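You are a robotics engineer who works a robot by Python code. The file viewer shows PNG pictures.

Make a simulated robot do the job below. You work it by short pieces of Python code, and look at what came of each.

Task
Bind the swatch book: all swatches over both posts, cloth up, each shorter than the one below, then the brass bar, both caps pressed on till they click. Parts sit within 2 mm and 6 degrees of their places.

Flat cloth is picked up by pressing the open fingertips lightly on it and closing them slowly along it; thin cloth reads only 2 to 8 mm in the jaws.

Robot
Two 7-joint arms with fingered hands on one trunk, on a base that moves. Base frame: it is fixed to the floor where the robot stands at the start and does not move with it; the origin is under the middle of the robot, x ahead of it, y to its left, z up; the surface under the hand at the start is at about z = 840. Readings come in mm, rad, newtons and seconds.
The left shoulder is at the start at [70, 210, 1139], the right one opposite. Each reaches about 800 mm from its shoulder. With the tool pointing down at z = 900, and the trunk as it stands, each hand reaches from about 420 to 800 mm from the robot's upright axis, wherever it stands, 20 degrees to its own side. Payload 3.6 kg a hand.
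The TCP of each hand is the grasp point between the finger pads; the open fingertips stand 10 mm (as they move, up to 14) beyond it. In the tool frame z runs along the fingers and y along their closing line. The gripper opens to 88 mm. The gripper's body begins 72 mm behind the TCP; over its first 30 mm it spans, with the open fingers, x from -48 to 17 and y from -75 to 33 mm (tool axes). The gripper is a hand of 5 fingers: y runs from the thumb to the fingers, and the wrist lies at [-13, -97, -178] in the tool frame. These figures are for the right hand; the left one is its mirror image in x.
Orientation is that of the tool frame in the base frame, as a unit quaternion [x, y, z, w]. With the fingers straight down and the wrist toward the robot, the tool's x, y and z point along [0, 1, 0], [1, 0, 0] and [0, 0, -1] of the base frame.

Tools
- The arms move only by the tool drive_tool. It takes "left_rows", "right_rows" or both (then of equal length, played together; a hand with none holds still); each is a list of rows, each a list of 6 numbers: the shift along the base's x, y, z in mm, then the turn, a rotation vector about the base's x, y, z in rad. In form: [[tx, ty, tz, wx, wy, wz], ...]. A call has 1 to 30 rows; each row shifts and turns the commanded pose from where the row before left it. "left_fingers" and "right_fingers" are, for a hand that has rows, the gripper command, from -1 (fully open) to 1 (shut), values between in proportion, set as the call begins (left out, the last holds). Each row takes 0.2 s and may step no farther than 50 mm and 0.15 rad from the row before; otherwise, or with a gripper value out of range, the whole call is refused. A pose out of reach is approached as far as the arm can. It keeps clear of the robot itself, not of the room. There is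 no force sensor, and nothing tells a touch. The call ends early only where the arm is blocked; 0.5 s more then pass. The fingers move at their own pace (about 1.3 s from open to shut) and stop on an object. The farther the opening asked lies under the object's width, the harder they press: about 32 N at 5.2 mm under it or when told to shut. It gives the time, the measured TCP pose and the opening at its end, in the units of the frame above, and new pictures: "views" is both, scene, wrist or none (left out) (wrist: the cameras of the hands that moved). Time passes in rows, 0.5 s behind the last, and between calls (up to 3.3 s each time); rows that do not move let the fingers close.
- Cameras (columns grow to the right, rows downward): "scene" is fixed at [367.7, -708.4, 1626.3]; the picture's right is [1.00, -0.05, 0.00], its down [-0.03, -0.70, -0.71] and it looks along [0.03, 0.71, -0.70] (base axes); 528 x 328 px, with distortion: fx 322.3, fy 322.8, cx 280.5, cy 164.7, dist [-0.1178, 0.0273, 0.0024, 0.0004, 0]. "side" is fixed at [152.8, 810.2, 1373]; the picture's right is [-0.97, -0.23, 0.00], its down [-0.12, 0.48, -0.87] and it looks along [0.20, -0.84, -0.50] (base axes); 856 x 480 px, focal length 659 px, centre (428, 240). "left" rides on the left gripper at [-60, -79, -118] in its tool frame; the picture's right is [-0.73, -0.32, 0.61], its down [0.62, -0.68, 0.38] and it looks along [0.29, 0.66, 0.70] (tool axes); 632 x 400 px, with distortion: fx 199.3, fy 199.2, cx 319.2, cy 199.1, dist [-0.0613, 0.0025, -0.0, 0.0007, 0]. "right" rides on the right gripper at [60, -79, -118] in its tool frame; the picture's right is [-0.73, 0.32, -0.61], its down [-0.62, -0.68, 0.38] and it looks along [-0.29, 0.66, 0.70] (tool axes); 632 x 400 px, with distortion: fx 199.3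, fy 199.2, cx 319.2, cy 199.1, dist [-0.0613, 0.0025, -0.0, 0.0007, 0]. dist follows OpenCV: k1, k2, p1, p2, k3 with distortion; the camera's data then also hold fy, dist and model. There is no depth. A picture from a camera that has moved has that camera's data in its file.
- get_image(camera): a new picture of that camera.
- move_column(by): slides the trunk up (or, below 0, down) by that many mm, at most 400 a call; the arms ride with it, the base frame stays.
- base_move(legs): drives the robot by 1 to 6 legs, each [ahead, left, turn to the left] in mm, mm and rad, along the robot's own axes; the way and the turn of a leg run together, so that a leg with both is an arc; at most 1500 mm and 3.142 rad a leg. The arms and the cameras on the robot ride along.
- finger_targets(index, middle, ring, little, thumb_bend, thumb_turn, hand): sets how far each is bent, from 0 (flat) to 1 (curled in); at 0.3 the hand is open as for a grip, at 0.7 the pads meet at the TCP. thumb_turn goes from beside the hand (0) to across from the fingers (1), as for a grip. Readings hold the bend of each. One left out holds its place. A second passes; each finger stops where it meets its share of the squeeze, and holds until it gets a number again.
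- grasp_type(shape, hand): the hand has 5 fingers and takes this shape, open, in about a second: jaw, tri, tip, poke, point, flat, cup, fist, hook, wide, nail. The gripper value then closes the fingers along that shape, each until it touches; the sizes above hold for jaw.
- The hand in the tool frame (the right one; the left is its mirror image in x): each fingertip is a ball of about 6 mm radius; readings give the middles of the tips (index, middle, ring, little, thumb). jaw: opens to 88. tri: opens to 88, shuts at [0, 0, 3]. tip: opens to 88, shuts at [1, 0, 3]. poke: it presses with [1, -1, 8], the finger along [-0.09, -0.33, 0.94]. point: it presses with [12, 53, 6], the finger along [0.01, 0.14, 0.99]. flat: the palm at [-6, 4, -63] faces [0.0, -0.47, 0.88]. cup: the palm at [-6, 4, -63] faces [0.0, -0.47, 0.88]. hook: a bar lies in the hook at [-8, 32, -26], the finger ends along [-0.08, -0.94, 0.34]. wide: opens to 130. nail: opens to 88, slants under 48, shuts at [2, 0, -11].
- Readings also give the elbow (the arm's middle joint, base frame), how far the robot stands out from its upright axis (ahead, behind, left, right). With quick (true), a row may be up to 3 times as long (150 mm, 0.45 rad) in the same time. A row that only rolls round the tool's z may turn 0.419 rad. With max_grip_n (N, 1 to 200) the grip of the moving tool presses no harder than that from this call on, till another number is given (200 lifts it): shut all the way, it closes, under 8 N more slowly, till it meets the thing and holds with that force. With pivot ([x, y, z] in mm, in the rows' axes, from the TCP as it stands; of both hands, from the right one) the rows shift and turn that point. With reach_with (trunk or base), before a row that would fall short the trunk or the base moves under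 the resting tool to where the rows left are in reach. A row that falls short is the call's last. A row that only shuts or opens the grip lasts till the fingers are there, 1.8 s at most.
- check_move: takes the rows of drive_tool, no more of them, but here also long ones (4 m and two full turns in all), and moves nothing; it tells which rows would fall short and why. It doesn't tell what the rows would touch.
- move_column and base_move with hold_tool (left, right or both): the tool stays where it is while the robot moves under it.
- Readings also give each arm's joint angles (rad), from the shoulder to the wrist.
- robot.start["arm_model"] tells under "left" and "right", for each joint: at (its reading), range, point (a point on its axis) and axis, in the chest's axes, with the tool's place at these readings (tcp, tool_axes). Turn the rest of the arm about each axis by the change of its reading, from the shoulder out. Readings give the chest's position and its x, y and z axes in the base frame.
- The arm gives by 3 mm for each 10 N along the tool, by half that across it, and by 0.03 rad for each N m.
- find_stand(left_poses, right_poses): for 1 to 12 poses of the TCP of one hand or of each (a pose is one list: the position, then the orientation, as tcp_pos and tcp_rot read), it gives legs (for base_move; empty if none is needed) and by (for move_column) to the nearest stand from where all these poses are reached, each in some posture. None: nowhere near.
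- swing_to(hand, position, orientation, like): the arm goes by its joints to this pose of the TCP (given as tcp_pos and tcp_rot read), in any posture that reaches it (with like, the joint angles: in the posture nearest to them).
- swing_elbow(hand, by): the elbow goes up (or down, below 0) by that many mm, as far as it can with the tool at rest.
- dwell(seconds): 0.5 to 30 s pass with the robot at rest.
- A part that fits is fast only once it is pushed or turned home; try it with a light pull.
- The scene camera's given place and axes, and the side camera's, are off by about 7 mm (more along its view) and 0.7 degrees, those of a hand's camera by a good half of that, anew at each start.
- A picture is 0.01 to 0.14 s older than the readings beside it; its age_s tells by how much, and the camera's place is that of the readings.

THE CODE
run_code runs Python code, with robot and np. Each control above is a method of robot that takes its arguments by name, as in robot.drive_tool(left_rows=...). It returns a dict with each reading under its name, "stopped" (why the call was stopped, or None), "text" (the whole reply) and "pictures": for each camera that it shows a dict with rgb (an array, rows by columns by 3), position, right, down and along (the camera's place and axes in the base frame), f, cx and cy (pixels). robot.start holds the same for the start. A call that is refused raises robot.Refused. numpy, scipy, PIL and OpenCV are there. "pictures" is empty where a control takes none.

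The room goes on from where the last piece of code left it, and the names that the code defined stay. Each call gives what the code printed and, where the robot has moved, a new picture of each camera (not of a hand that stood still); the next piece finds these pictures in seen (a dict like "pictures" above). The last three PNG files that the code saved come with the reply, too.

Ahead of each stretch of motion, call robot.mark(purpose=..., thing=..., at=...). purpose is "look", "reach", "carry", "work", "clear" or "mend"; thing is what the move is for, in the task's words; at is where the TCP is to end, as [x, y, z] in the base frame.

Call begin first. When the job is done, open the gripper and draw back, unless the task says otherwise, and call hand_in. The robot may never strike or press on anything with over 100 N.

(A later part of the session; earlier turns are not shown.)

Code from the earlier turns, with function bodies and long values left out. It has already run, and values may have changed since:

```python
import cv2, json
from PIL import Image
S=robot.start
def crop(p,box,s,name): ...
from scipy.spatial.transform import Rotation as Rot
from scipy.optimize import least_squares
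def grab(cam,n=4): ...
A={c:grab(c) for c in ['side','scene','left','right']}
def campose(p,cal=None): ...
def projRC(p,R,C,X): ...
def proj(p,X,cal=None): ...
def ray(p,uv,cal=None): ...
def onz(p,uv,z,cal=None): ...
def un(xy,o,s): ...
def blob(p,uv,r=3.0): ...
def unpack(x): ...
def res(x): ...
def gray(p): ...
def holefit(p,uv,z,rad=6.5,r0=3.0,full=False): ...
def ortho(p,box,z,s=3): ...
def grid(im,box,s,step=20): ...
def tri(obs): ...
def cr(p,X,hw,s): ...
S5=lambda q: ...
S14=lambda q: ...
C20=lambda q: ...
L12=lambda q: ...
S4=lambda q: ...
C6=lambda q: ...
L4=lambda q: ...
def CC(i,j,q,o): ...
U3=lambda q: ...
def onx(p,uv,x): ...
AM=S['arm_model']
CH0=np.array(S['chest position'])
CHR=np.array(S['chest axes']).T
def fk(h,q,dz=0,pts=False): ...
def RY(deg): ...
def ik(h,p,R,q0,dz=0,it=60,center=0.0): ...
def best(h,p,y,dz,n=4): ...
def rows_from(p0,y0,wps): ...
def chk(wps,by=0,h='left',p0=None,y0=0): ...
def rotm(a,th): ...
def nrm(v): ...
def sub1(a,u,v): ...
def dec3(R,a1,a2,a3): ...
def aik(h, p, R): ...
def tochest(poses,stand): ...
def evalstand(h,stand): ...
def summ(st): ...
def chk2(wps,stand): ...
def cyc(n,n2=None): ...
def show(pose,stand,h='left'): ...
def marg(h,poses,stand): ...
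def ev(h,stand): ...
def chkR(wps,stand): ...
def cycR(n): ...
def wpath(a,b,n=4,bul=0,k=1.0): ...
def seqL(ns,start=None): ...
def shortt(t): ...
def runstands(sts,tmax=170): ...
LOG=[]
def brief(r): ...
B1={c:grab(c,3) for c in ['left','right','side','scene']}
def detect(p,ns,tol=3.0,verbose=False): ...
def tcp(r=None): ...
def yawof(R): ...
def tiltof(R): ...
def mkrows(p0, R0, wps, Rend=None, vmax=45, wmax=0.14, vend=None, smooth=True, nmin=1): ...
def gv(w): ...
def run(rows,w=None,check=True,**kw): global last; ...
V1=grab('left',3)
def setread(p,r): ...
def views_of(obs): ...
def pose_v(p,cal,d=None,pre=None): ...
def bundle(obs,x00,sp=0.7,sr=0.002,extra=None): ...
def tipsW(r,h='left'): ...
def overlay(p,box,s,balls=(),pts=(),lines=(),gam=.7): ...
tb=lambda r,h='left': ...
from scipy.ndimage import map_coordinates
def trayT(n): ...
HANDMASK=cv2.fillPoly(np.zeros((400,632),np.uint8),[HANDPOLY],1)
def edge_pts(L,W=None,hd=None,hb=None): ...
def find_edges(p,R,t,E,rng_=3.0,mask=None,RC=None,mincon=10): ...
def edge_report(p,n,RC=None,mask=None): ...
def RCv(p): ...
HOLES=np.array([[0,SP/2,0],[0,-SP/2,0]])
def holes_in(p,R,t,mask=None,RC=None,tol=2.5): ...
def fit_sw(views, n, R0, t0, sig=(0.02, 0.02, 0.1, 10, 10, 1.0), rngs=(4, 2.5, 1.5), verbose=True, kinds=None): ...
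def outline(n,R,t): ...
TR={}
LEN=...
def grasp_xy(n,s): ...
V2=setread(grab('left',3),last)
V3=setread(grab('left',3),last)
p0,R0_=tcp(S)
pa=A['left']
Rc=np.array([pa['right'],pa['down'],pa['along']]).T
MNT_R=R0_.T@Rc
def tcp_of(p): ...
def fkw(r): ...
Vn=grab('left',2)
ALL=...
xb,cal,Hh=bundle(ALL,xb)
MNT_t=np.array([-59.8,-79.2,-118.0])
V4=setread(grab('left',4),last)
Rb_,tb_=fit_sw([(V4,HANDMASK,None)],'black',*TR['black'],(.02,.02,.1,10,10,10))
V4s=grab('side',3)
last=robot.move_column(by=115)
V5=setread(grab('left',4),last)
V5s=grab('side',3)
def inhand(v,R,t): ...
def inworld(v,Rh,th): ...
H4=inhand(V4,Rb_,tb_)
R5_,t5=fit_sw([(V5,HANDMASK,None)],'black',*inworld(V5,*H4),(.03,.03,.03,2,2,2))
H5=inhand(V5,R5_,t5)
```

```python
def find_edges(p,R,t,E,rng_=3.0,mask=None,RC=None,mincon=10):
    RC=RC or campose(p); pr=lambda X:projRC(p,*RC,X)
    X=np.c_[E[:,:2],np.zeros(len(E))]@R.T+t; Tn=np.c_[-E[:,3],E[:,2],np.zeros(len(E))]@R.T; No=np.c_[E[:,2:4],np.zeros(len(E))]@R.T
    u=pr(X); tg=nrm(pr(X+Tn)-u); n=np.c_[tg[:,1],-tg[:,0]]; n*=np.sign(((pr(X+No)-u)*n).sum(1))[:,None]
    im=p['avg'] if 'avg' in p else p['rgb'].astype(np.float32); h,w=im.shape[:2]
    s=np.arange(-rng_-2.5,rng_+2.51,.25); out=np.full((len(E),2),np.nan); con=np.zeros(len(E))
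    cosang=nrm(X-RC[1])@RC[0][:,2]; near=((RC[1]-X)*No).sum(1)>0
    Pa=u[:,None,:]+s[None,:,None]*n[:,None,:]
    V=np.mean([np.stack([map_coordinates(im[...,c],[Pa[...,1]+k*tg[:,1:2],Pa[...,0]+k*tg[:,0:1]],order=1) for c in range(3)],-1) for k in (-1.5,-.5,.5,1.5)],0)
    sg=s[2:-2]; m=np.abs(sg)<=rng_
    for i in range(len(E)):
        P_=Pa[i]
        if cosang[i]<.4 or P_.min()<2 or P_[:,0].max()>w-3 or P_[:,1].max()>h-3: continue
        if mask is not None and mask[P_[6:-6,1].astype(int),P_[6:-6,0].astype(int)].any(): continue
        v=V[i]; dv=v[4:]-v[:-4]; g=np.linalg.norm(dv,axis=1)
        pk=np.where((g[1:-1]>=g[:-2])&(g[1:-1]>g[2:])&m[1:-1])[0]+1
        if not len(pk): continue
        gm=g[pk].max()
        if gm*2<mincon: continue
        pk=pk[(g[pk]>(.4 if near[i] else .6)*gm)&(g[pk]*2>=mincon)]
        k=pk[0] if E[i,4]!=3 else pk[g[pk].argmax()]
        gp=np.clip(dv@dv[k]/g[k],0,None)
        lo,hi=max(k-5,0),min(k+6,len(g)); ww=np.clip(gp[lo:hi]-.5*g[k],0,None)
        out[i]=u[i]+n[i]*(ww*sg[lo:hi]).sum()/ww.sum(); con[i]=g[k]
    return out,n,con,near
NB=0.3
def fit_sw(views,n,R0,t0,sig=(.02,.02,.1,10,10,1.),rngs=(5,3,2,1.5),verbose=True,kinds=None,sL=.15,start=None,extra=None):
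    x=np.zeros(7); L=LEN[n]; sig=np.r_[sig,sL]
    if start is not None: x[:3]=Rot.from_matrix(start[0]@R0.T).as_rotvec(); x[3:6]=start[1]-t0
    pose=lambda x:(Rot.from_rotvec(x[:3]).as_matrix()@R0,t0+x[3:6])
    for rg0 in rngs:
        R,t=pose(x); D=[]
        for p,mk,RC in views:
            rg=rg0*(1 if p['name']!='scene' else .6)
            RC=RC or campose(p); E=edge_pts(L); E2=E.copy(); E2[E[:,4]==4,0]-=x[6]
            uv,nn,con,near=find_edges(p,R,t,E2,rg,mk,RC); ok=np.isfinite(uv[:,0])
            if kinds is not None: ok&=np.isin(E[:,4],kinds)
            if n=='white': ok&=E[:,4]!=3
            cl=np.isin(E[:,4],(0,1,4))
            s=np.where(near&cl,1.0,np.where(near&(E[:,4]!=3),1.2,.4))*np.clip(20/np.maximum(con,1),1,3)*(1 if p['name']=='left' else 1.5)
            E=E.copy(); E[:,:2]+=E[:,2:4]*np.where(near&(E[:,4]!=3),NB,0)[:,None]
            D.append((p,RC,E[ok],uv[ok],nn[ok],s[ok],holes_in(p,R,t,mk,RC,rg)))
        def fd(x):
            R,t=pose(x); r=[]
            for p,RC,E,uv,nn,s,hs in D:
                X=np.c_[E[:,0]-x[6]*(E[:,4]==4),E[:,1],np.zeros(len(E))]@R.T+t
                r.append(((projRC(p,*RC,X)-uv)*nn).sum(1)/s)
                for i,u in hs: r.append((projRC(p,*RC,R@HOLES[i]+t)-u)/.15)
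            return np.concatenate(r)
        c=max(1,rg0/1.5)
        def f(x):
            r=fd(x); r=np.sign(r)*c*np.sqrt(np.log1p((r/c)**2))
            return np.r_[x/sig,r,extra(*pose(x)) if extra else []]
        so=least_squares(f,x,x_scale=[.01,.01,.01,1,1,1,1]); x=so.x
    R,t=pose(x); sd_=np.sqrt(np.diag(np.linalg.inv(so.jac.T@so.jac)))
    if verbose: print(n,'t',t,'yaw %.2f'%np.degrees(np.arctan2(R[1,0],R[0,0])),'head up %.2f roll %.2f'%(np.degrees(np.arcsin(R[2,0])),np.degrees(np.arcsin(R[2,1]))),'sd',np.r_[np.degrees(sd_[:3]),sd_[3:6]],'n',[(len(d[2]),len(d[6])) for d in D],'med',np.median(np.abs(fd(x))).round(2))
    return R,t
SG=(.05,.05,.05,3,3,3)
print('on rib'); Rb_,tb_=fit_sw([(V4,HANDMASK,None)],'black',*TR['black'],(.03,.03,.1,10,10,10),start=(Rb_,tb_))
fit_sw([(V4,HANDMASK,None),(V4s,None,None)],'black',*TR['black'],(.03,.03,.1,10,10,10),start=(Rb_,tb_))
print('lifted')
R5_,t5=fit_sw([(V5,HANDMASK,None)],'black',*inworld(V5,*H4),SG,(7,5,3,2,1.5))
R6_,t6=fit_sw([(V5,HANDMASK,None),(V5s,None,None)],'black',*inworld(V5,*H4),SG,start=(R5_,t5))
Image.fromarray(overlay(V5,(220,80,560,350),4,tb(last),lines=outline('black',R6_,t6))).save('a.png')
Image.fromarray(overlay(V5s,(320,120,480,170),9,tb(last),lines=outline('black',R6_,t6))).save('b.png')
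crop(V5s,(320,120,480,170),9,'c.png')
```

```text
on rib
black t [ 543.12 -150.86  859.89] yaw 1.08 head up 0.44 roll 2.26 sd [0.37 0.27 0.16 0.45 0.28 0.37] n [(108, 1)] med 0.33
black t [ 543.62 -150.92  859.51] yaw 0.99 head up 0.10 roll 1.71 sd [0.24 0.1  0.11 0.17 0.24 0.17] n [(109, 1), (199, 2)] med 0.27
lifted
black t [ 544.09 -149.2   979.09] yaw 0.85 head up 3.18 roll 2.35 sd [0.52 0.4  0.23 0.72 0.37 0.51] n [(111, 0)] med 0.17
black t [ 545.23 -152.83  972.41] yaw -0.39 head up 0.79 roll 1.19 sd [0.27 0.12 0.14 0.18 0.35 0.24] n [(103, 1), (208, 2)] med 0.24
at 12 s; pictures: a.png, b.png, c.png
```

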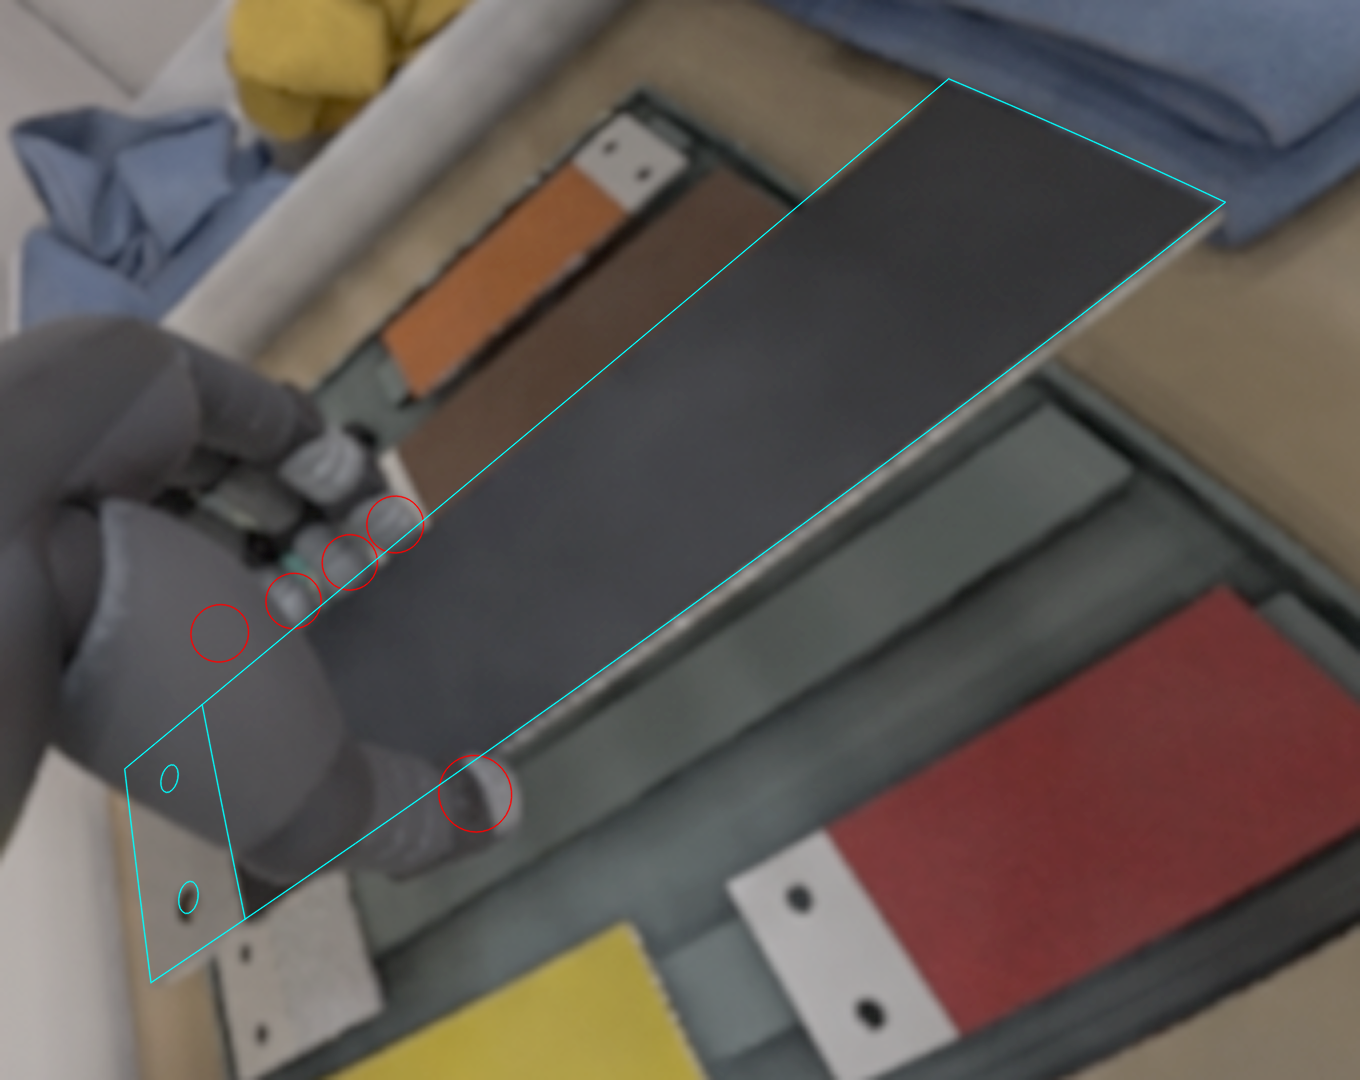

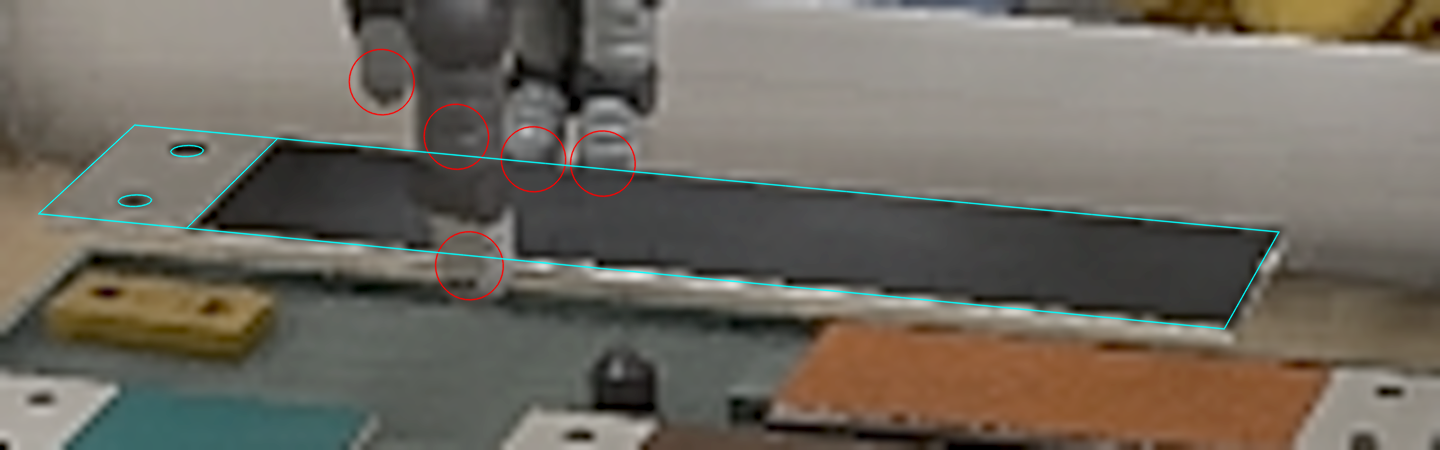

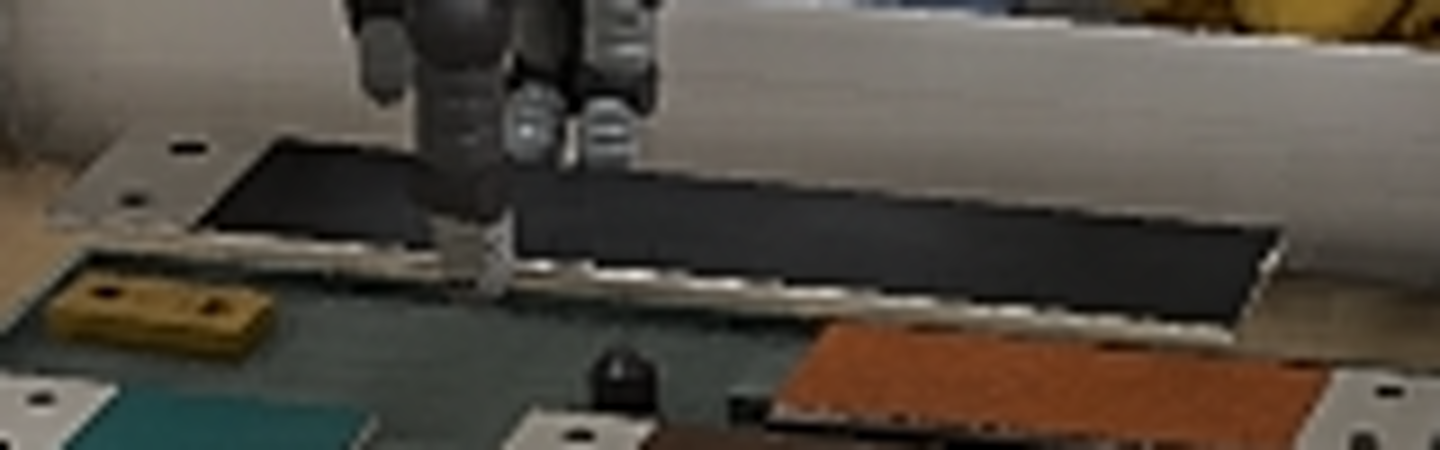

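```python
def edge_rep(p,n,R,t,mask=None,RC=None,rg=2.5):
    E=edge_pts(LEN[n]); RC=RC or campose(p)
    uv,nn,con,near=find_edges(p,R,t,E,rg,mask,RC); o=[]
    for k,nm in enumerate(['+y','-y','end','bnd','tail','h+y','h-y']):
        m=(E[:,4]==k)&np.isfinite(uv[:,0])
        if m.sum()<3: continue
        X=np.c_[E[m,:2],np.zeros(m.sum())]@R.T+t; No=np.c_[E[m,2:4],np.zeros(m.sum())]@R.T
        u=projRC(p,*RC,X); k_=((projRC(p,*RC,X+No)-u)*nn[m]).sum(1); d=((uv[m]-u)*nn[m]).sum(1)/k_
        o.append('%s%s %s'%(nm,'n' if near[m].mean()>.5 else 'f',np.array([np.median(c) for c in np.array_split(d,3 if k<2 else 1)]).round(1)))
    hs=holes_in(p,R,t,mask,RC,3)
    print(p['name'],' '.join(o),[(i,(u-projRC(p,*RC,R@HOLES[i]+t)).round(2)) for i,u in hs])
V5c=grab('scene',6)
for v,mk in ((V5,HANDMASK),(V5s,None),(V5c,None)): edge_rep(v,'black',R6_,t6,mk)
for n in ('red','yellow','tan','white','orange'):
    fit_sw([(V5,HANDMASK,None)],n,*TR[n],(.02,.02,.1,10,10,10),(3,2,1.5)); print('   ',TR[n][1]); edge_rep(V5,n,*TR[n],HANDMASK)
Image.fromarray(np.hstack([overlay(V5,(240,275,300,335),14,lines=outline('black',R6_,t6)),overlay(V5,(240,275,300,335),14)])).save('a.png')
Image.fromarray(np.vstack([overlay(V5c,(250,175,350,210),15,lines=outline('black',R6_,t6)),overlay(V5c,(250,175,350,210),15)])).save('b.png')
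```

```text
left +yn [0.1 0.2 0.4] -yf [-1.  -1.  -1.3] endf [1.2] tailf [-0.2] h+yn [0.7] [(0, array([-0.37,  2.03]))]
side +yn [-0.7 -1.  -0.1] -yf [1.4 1.  0.8] endf [-0.3] bndn [0.2] tailn [0.7] h+yn [-6.6] h-yf [-7.9] [(0, array([ 0.02, -0.12])), (1, array([ 0.02, -0.25]))]
scene +yf [-1.  -0.2  0.8] -yn [-2.1 -2.5 -1. ] endf [-1.3] bndn [0.9] tailf [5.4] h+yf [1.3] h-yn [-4.9] [(0, array([-0.53, -0.8 ]))]
red t [463.63 -85.66 858.52] yaw -1.91 head up 0.30 roll 0.09 sd [0.69 0.34 0.05 0.09 0.06 0.4 ] n [(151, 2)] med 0.12
    [462.22 -86.33 858.72]
left +yf [1.1 1.  0.8] -yf [-1.3 -1.1 -0.9] endf [1.4] bndn [-1.4] tailf [-1.6] h+yf [0.7] h-yf [-0.8] [(0, array([-0.78,  1.58])), (1, array([-0.8,  1.3]))]
yellow t [646.82 -95.54 858.78] yaw -1.84 head up 0.34 roll -0.03 sd [0.44 0.19 0.05 0.31 0.08 0.32] n [(147, 2)] med 0.17
    [645.73 -95.95 858.72]
left +yf [0.8 0.7 0.6] -yf [-0.9 -0.7 -0.6] endf [1.4] bndn [-0.8] tailn [-0.8] h-yf [-0.4] [(0, array([-0.59,  0.72])), (1, array([-0.59,  0.69]))]
tan t [522.27 -24.38 858.73] yaw -1.74 head up 0.21 roll -0.51 sd [0.7  0.96 0.17 0.43 0.25 1.61] n [(85, 0)] med 0.07
    [520.95 -25.51 858.72]
left +yf [1.1 1.1 1.1] -yn [-1. -1. -1.] bndn [-1.4] tailf [-1.4] h-yn [-0.9] []
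white t [ 650.55 -156.11  853.71] yaw -1.49 head up 0.73 roll 0.58 sd [0.7  0.64 0.57 1.92 0.73 1.96] n [(72, 2)] med 0.12
    [ 644.48 -155.3   858.72]
left +yn [0.8 0.6 0.7] endf [1.] bndn [-2.5] tailn [-1.4] h+yn [0.7] h-yf [-2.5] [(0, array([-0.54,  0.51])), (1, array([-0.42,  0.36]))]
orange t [ 352.01 -345.82  858.33] yaw 178.28 head up 0.45 roll 1.40 sd [0.39 0.3  0.34 0.16 0.65 0.55] n [(157, 2)] med 0.15
    [ 350.3  -346.62  858.72]
left +yf [-1.3 -1.2 -1.3] -yn [3.2 3.  3.7] endf [-1.7] bndn [1.9] tailf [1.2] h+yf [-0.4] h-yn [1.7] [(0, array([-0.47,  0.88])), (1, array([-0.45,  0.85]))]
at 12 s; pictures: a.png, b.png
```

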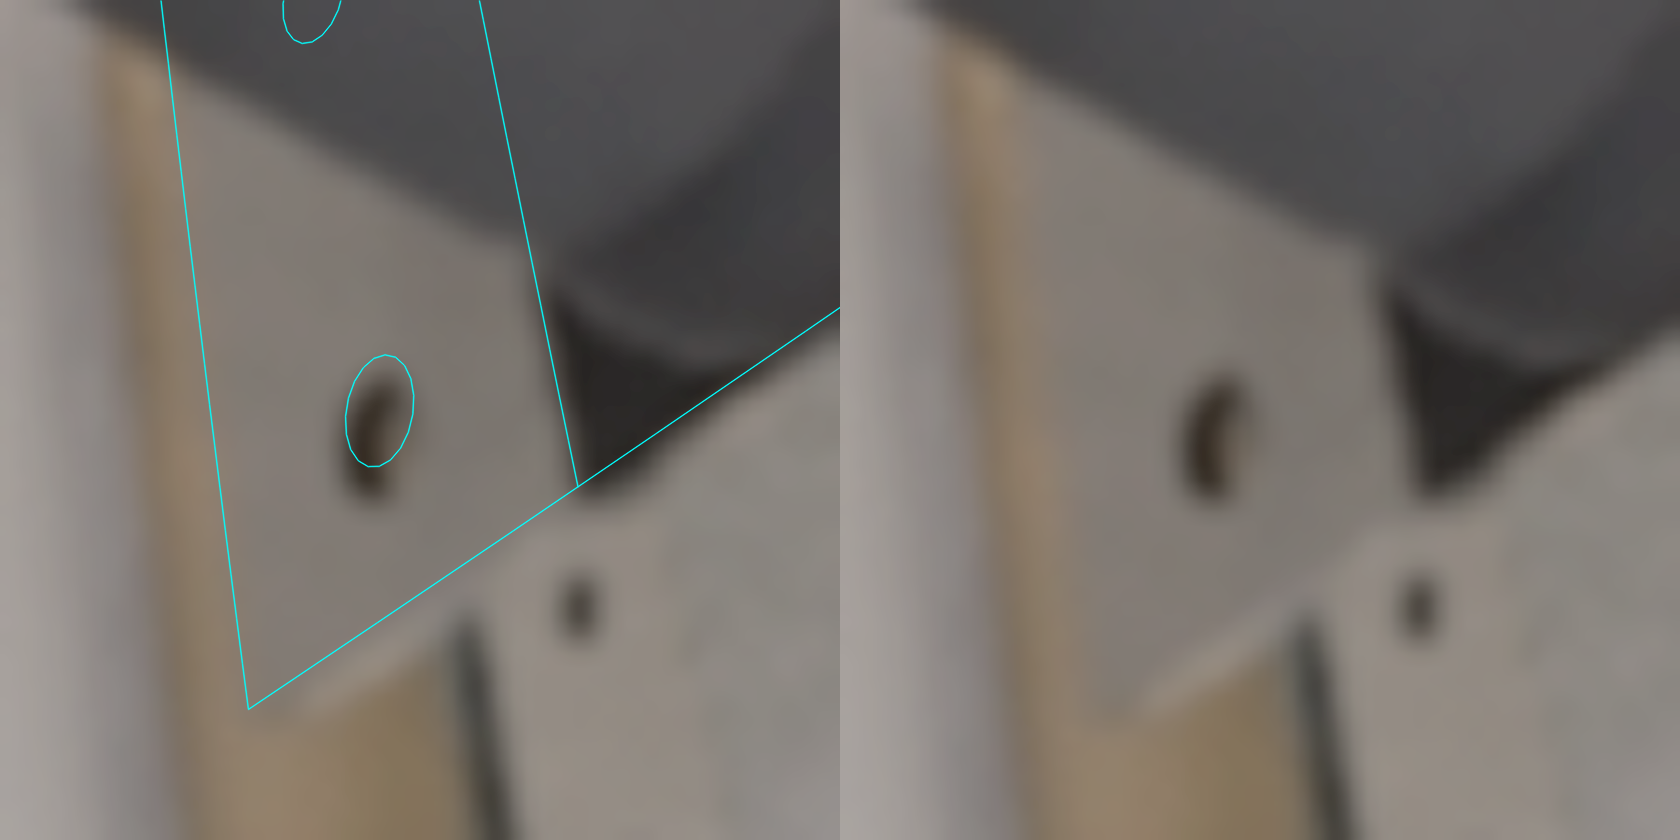

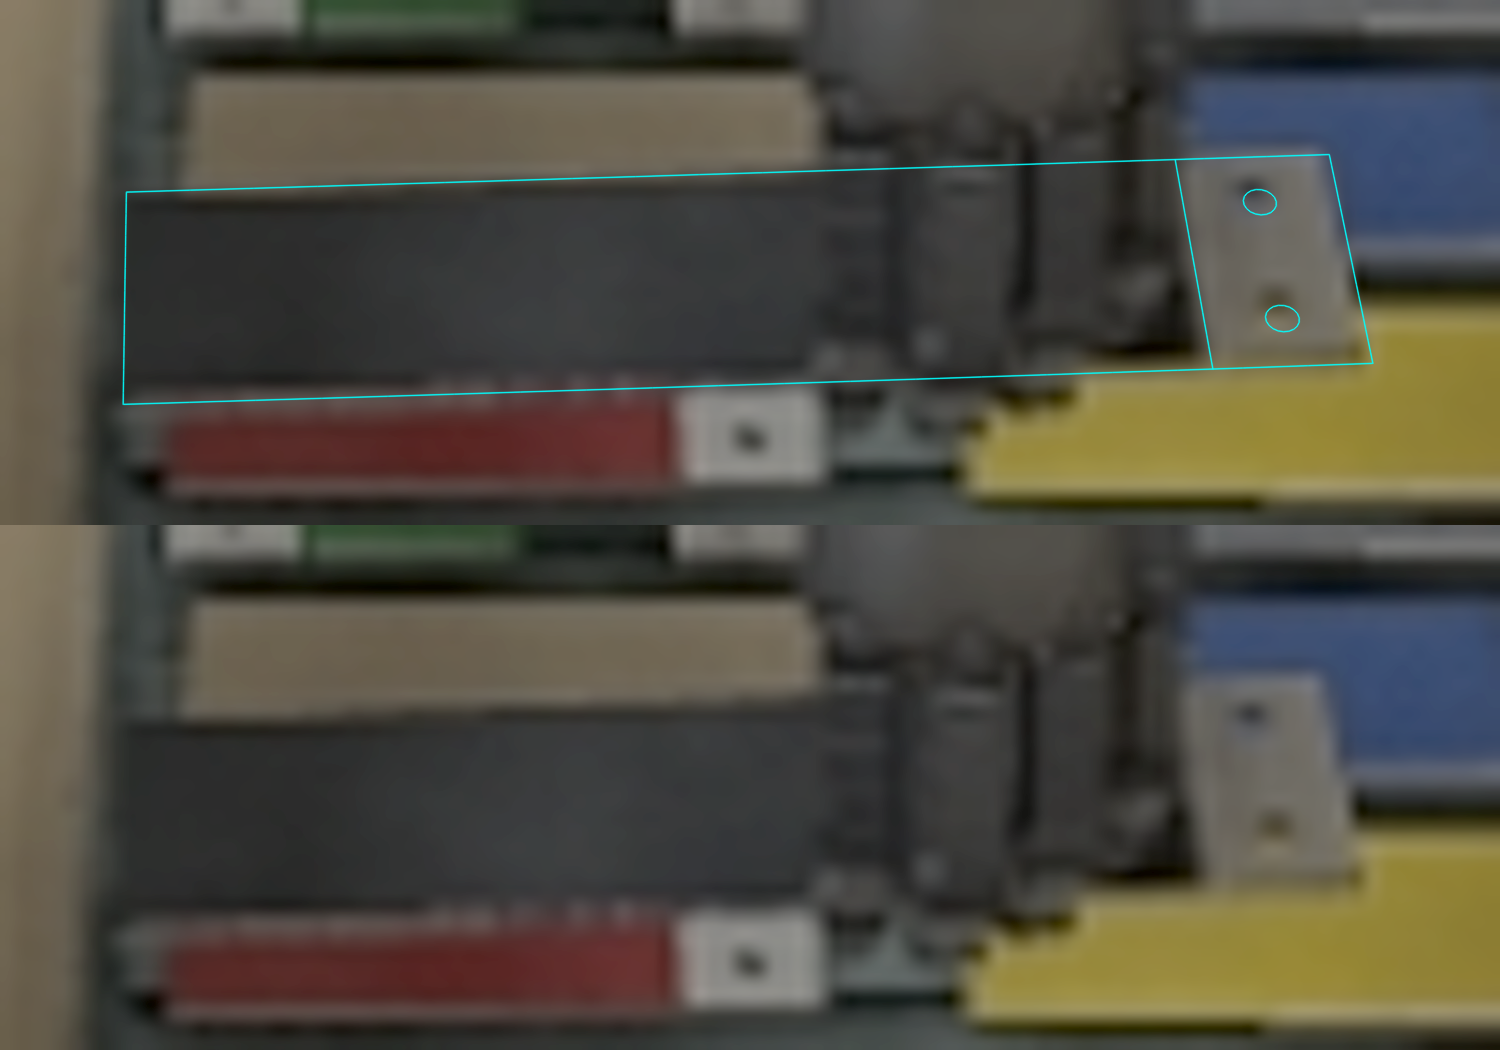

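```python
SIDE0=B1['side']; SCENE0=B1['scene']
p,R=tcp()
rows=mkrows(p,R,[(362,228,962,-93.0)]); print(len(rows))
run(rows)
print(last['left_fingertips'])
V6=setread(grab('left',4),last); V6s=grab('side',4); V6c=grab('scene',6); print(tcp_of(V6)[0])
crop(V6,(230,230,450,400),6,'a.png')
```

```text
11
t 14.5 None [362.3 228.9 963.1] yaw -92.52 tilt [-0.34  0.24] w 43.4 q [ 1.43  2.05 -1.88  1.75  2.25 -1.25 -1.86] el [ 116.  304. 1263.] chest 1255.8
[[-5.2, 27.0, 3.9], [8.6, 27.4, 4.4], [23.1, 26.0, 0.7], [36.0, 22.8, -10.1], [0.4, -31.2, 1.8]]
[362.95 230.66 964.01]
at 15 s; pictures: scene, left, side, a.png
```

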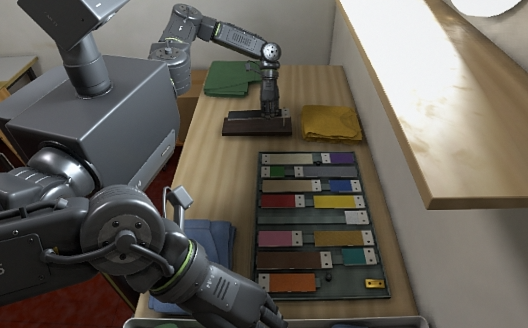

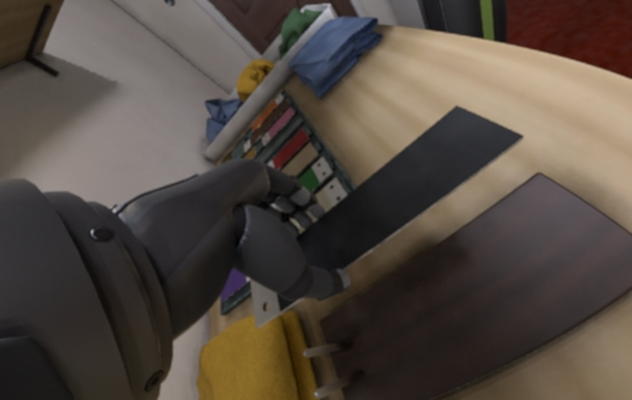

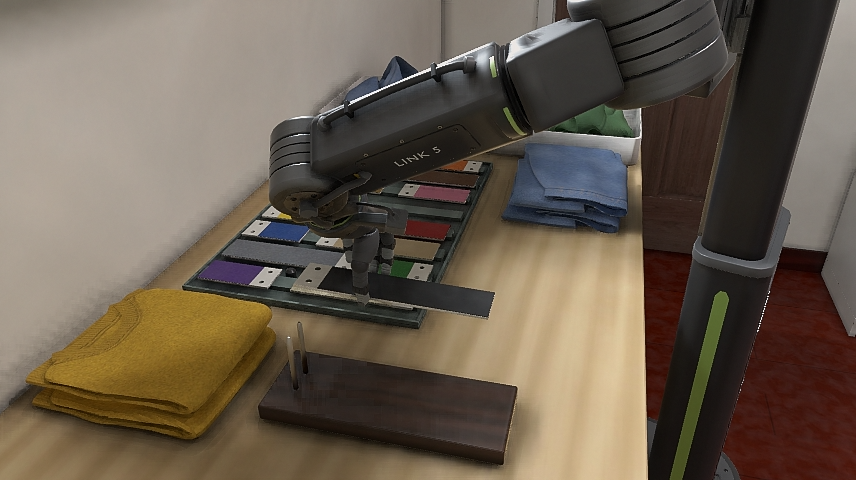

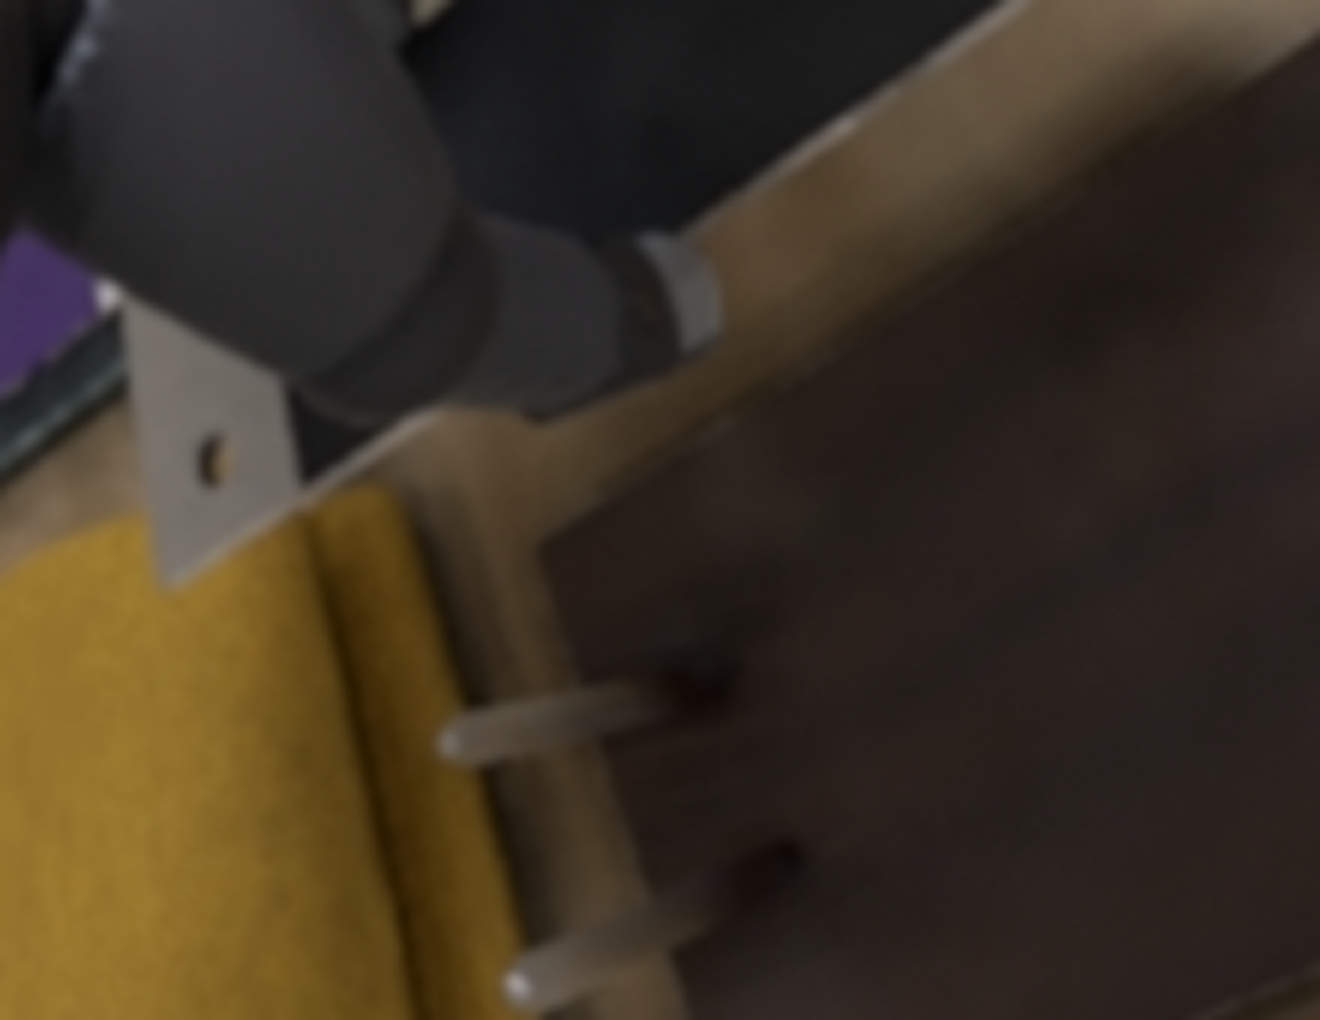

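```python
print('a tip',tri([S14((262,368)),C20((478,178))]))
def V6p(q): return (V6,un(q,(230,230),6))
print('a tip',tri([S14((262,368)),V6p((503,990))]),'b tip',tri([S14((405,160)),V6p((438,745))]))
print('a base',tri([S14((362,1090)),V6p((783,862))]),'b base',tri([S14((500,868)),V6p((722,686))]))
print('corner',tri([S5((274,248)),V6p((537,545))]))
Image.fromarray(np.hstack([overlay(SIDE0,(280,315,312,395),14),overlay(V6s,(280,315,312,395),14),overlay(A['side'],(280,315,312,395),14)])).save('a.png')
Image.fromarray(overlay(V6,(295,335,375,400),18,gam=.5)).save('b.png')
Image.fromarray(overlay(V6s,(285,245,400,325),12)).save('c.png')
```

```text
a tip (array([433.29, 308.22, 934.94]), [0.34, 0.42])
a tip (array([432.41, 310.79, 937.46]), [0.27, 0.79]) b tip (array([431.93, 284.52, 937.69]), [0.17, 0.47])
a base (array([432.74, 311.64, 865.68]), [0.32, 0.71]) b base (array([431.14, 286.02, 866.75]), [0.09, 0.19])
corner (array([460.48, 249.09, 864.14]), [0.44, 0.86])
at 15 s; pictures: a.png, b.png, c.png
```

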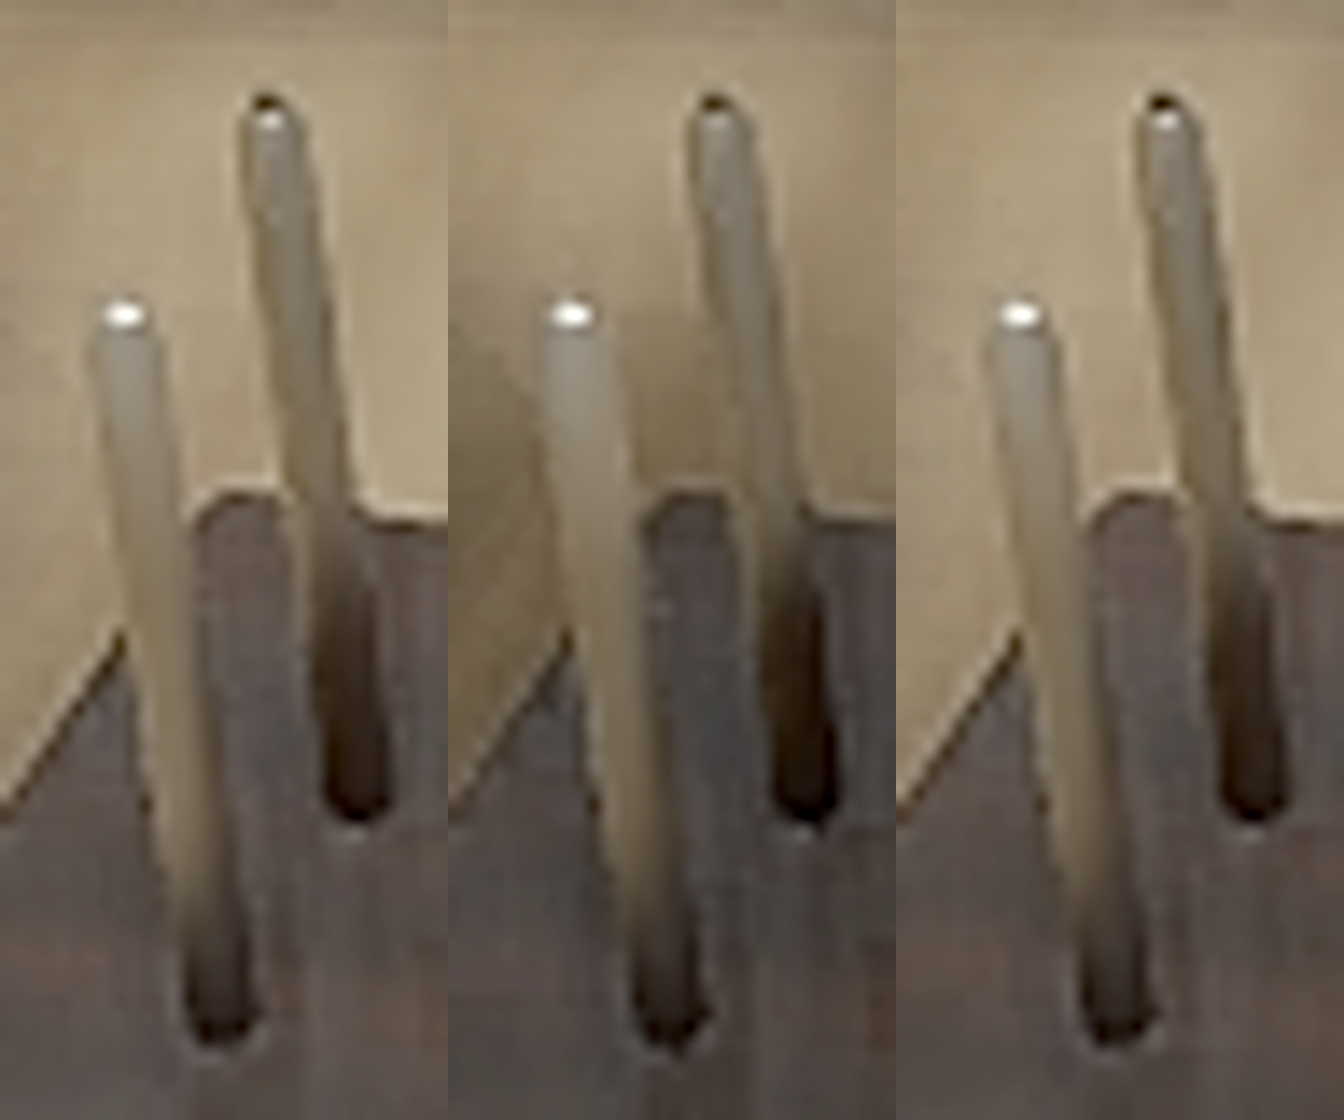

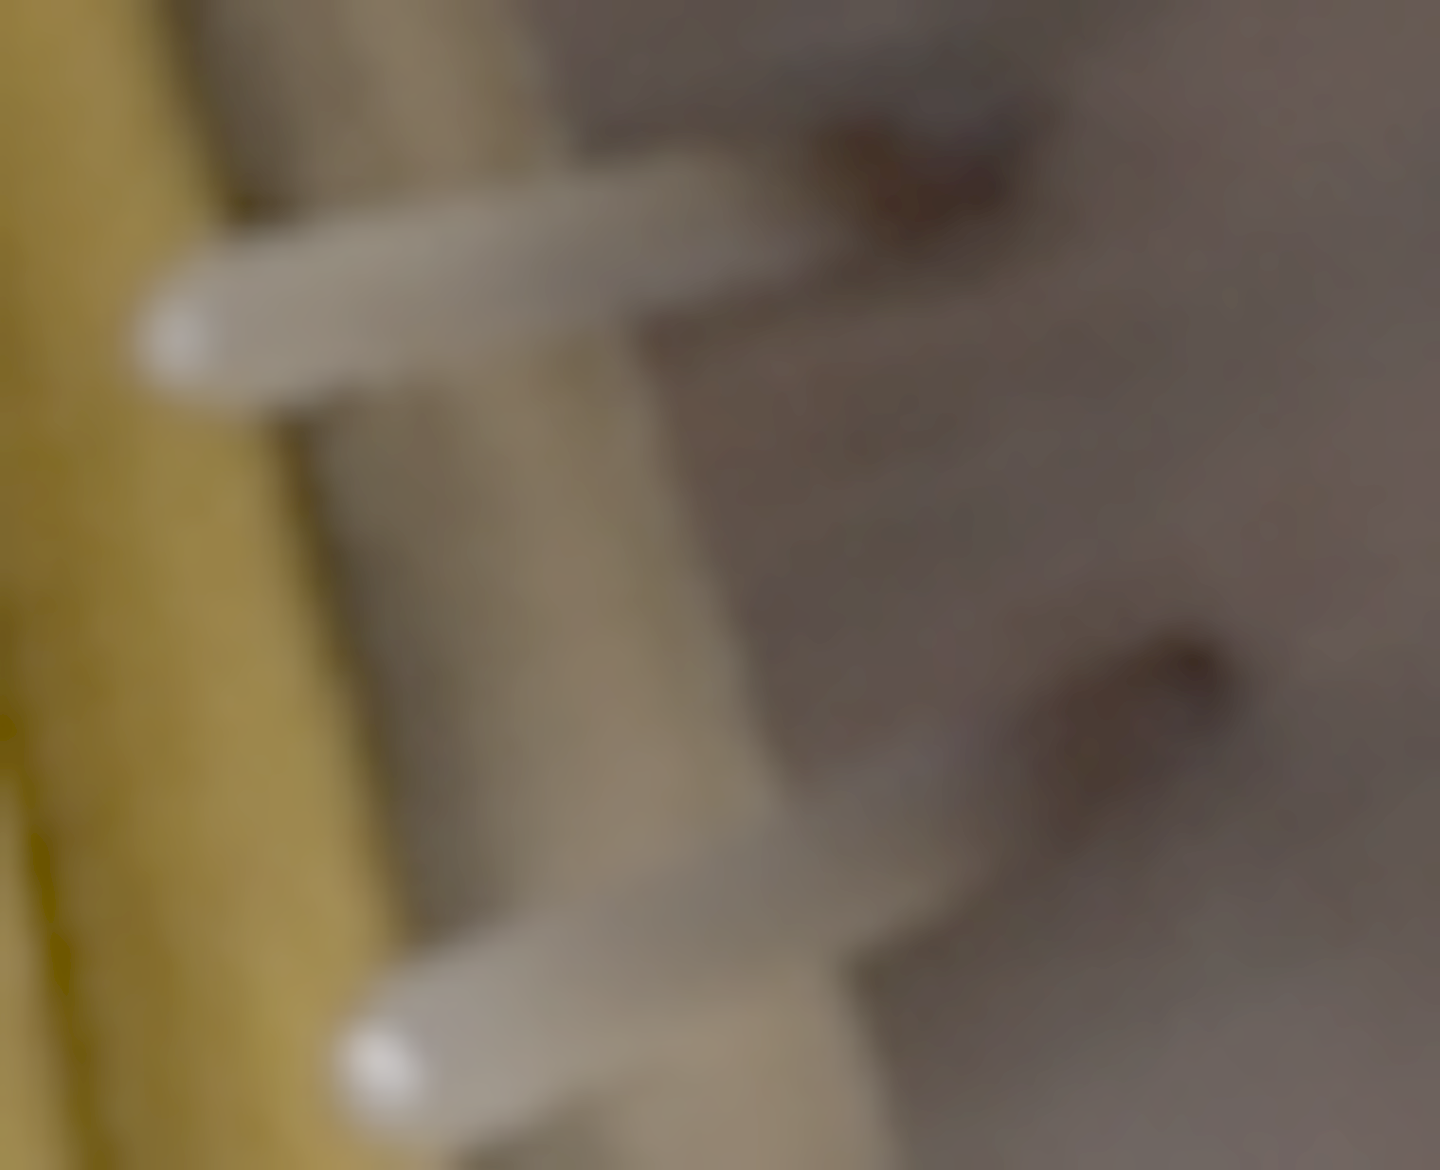

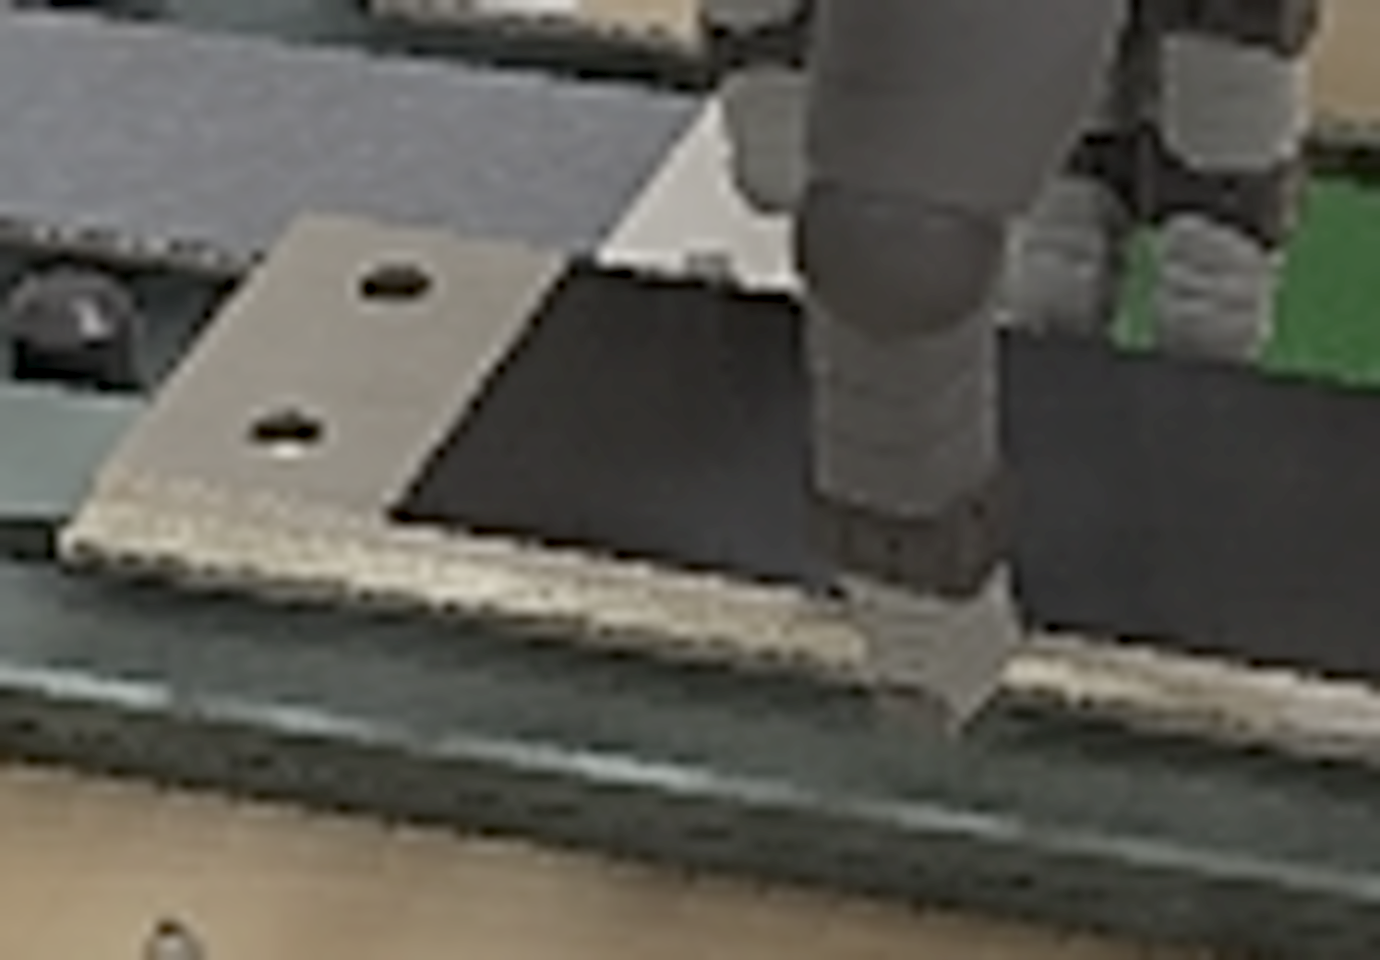

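```python
def rcd(p,d):
    R,C=campose(p); t=tcp_of(p)[0]; Rd=Rot.from_rotvec(d[:3]).as_matrix(); return Rd@R,Rd@(C-t)+t+d[3:]
BD=dict(x=432.3,y=297.5,yaw=np.radians(-1.1),z=863.,h=72.5,f=29.,b=240.,w=48.5)
def boardT(B): return Rot.from_rotvec([0,0,B['yaw']]).as_matrix(),np.array([B['x'],B['y'],B['z']])
def board_E(B):
    E=[]
    for x in np.arange(-B['b']+6,B['f']-5,4.):
        E+=[(x,B['w'],0,1,0),(x,-B['w'],0,-1,1)]
    for y in np.arange(-B['w']+6,B['w']-5,3.): E+=[(B['f'],y,1,0,2),(-B['b'],y,-1,0,4)]
    return np.array(E)
def occl(p,n,R,t,base=None,grow=4):
    m=np.zeros(p['rgb'].shape[:2],np.uint8) if base is None else base.copy()
    o=outline(n,R,t); pts=proj(p,np.vstack(o[:4])); cv2.fillPoly(m,[np.round(pts).astype(np.int32)],1)
    return cv2.dilate(m,np.ones((grow,grow),np.uint8))
def postpts(B,hz):
    R,t=boardT(B); return (HOLES+[0,0,hz])@R.T+t
H6=inhand(V5,R5_,t5)
mk6=occl(V6,'black',*inworld(V6,*H6),HANDMASK)
SA=lambda q:un(q,(280,315),14); VA=lambda q:un(q,(295,335),18)
PTS=[(SIDE0,0,'tip',SA((125,314)),.25),(SIDE0,1,'tip',SA((267,110)),.25),(SIDE0,0,'base',SA((219,1022)),.4),(SIDE0,1,'base',SA((357,798)),.4),
 (V6,0,'tip',VA((378,1066)),.35),(V6,1,'tip',VA((172,342)),.35),(V6,0,'base',VA((1175,700)),2),(V6,1,'base',VA((975,165)),2),(A['scene'],0,'tip',un((478,188),(260,98),20),.4)]
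keys=list(BD); x=np.r_[[BD[k] for k in keys],np.zeros(6)]
RA=RCv(A['left'])
for it,rg in enumerate((4,2.5,2)):
    B=dict(zip(keys,x)); D=[]
    for p,mk in ((SIDE0,None),(SCENE0,None),(V6,mk6),(A['left'],HANDMASK)):
        E=board_E(B); RC=rcd(p,x[8:]) if p is V6 else (RA if p is A['left'] else campose(p))
        uv,nn,con,near=find_edges(p,*boardT(B),E,rg,mk,RC,20); ok=np.isfinite(uv[:,0])&~near
        D.append((p,E[ok],uv[ok],nn[ok]))
    tr=[(n,h) for n in ('cream','green','purple','grey') for h in holes_in(V6,*TR[n],mk6,rcd(V6,x[8:]))]
    def f(x,vb=False):
        B=dict(zip(keys,x)); R,t=boardT(B); r=[x[8:11]/.003,x[11:]/1.]
        rc=lambda p:rcd(p,x[8:]) if p is V6 else (RA if p is A['left'] else campose(p))
        for p,E,uv,nn in D:
            X=np.c_[E[:,:2],np.zeros(len(E))]; k=E[:,4]
            X[k==0,1]=B['w'];X[k==1,1]=-B['w'];X[k==2,0]=B['f'];X[k==4,0]=-B['b']
            e=((projRC(p,*rc(p),X@R.T+t)-uv)*nn).sum(1); r.append(e/(1.0 if p is not A['left'] else 2))
            if vb: print(p['name'],[(int(kk),int((k==kk).sum()),np.median(e[k==kk]).round(2)) for kk in np.unique(k)])
        for p,i,kind,u,s in PTS:
            e=projRC(p,*rc(p),postpts(B,B['h'] if kind=='tip' else 0)[i])-u; r.append(e/s)
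            if vb: print(p['name'],i,kind,e)
        for n,(i,u) in tr: r.append((projRC(V6,*rc(V6),TR[n][0]@HOLES[i]+TR[n][1])-u)/.3)
        return np.concatenate(r)
    so=least_squares(f,x,loss='soft_l1',x_scale='jac'); x=so.x
f(x,True); BD=dict(zip(keys,x)); print({k:round(v,3) for k,v in BD.items()},np.degrees(BD['yaw']),np.degrees(x[8:11]),x[11:],len(tr)); print(np.sqrt(np.diag(np.linalg.inv(so.jac.T@so.jac))))
V6['d']=x[8:].copy()
print(postpts(BD,BD['h']))
```

```text
side [(1, 64, np.float64(0.09)), (2, 30, np.float64(-0.14))]
scene [(0, 65, np.float64(0.04)), (2, 30, np.float64(0.02)), (4, 30, np.float64(-0.09))]
left [(0, 25, np.float64(-0.49)), (1, 30, np.float64(0.04)), (2, 15, np.float64(0.24)), (4, 22, np.float64(0.93))]
left [(0, 3, np.float64(-0.1))]
side 0 tip [-0.54  0.19]
side 1 tip [-0.11 -0.17]
side 0 base [0.36 0.45]
side 1 base [0.35 0.72]
left 0 tip [-0.01  0.71]
left 1 tip [ 0.4 -0.1]
left 0 base [ 1.29 -1.02]
left 1 base [ 0.76 -0.86]
scene 0 tip [ 0.51 -0.52]
{'x': np.float64(433.572), 'y': np.float64(295.482), 'yaw': np.float64(-0.022), 'z': np.float64(861.897), 'h': np.float64(71.835), 'f': np.float64(28.804), 'b': np.float64(238.526), 'w': np.float64(49.189)} -1.2344551815908498 [-0.17 -0.02 -0.11] [-0.41 -2.   -0.24] 1
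[0.34 0.4  0.   0.4  0.45 0.38 0.7  0.21 0.   0.   0.   0.47 0.44 0.46]
[[433.86 308.94 933.73]
 [433.28 282.02 933.73]]
at 15 s; pictures: none, as the robot has not moved
```

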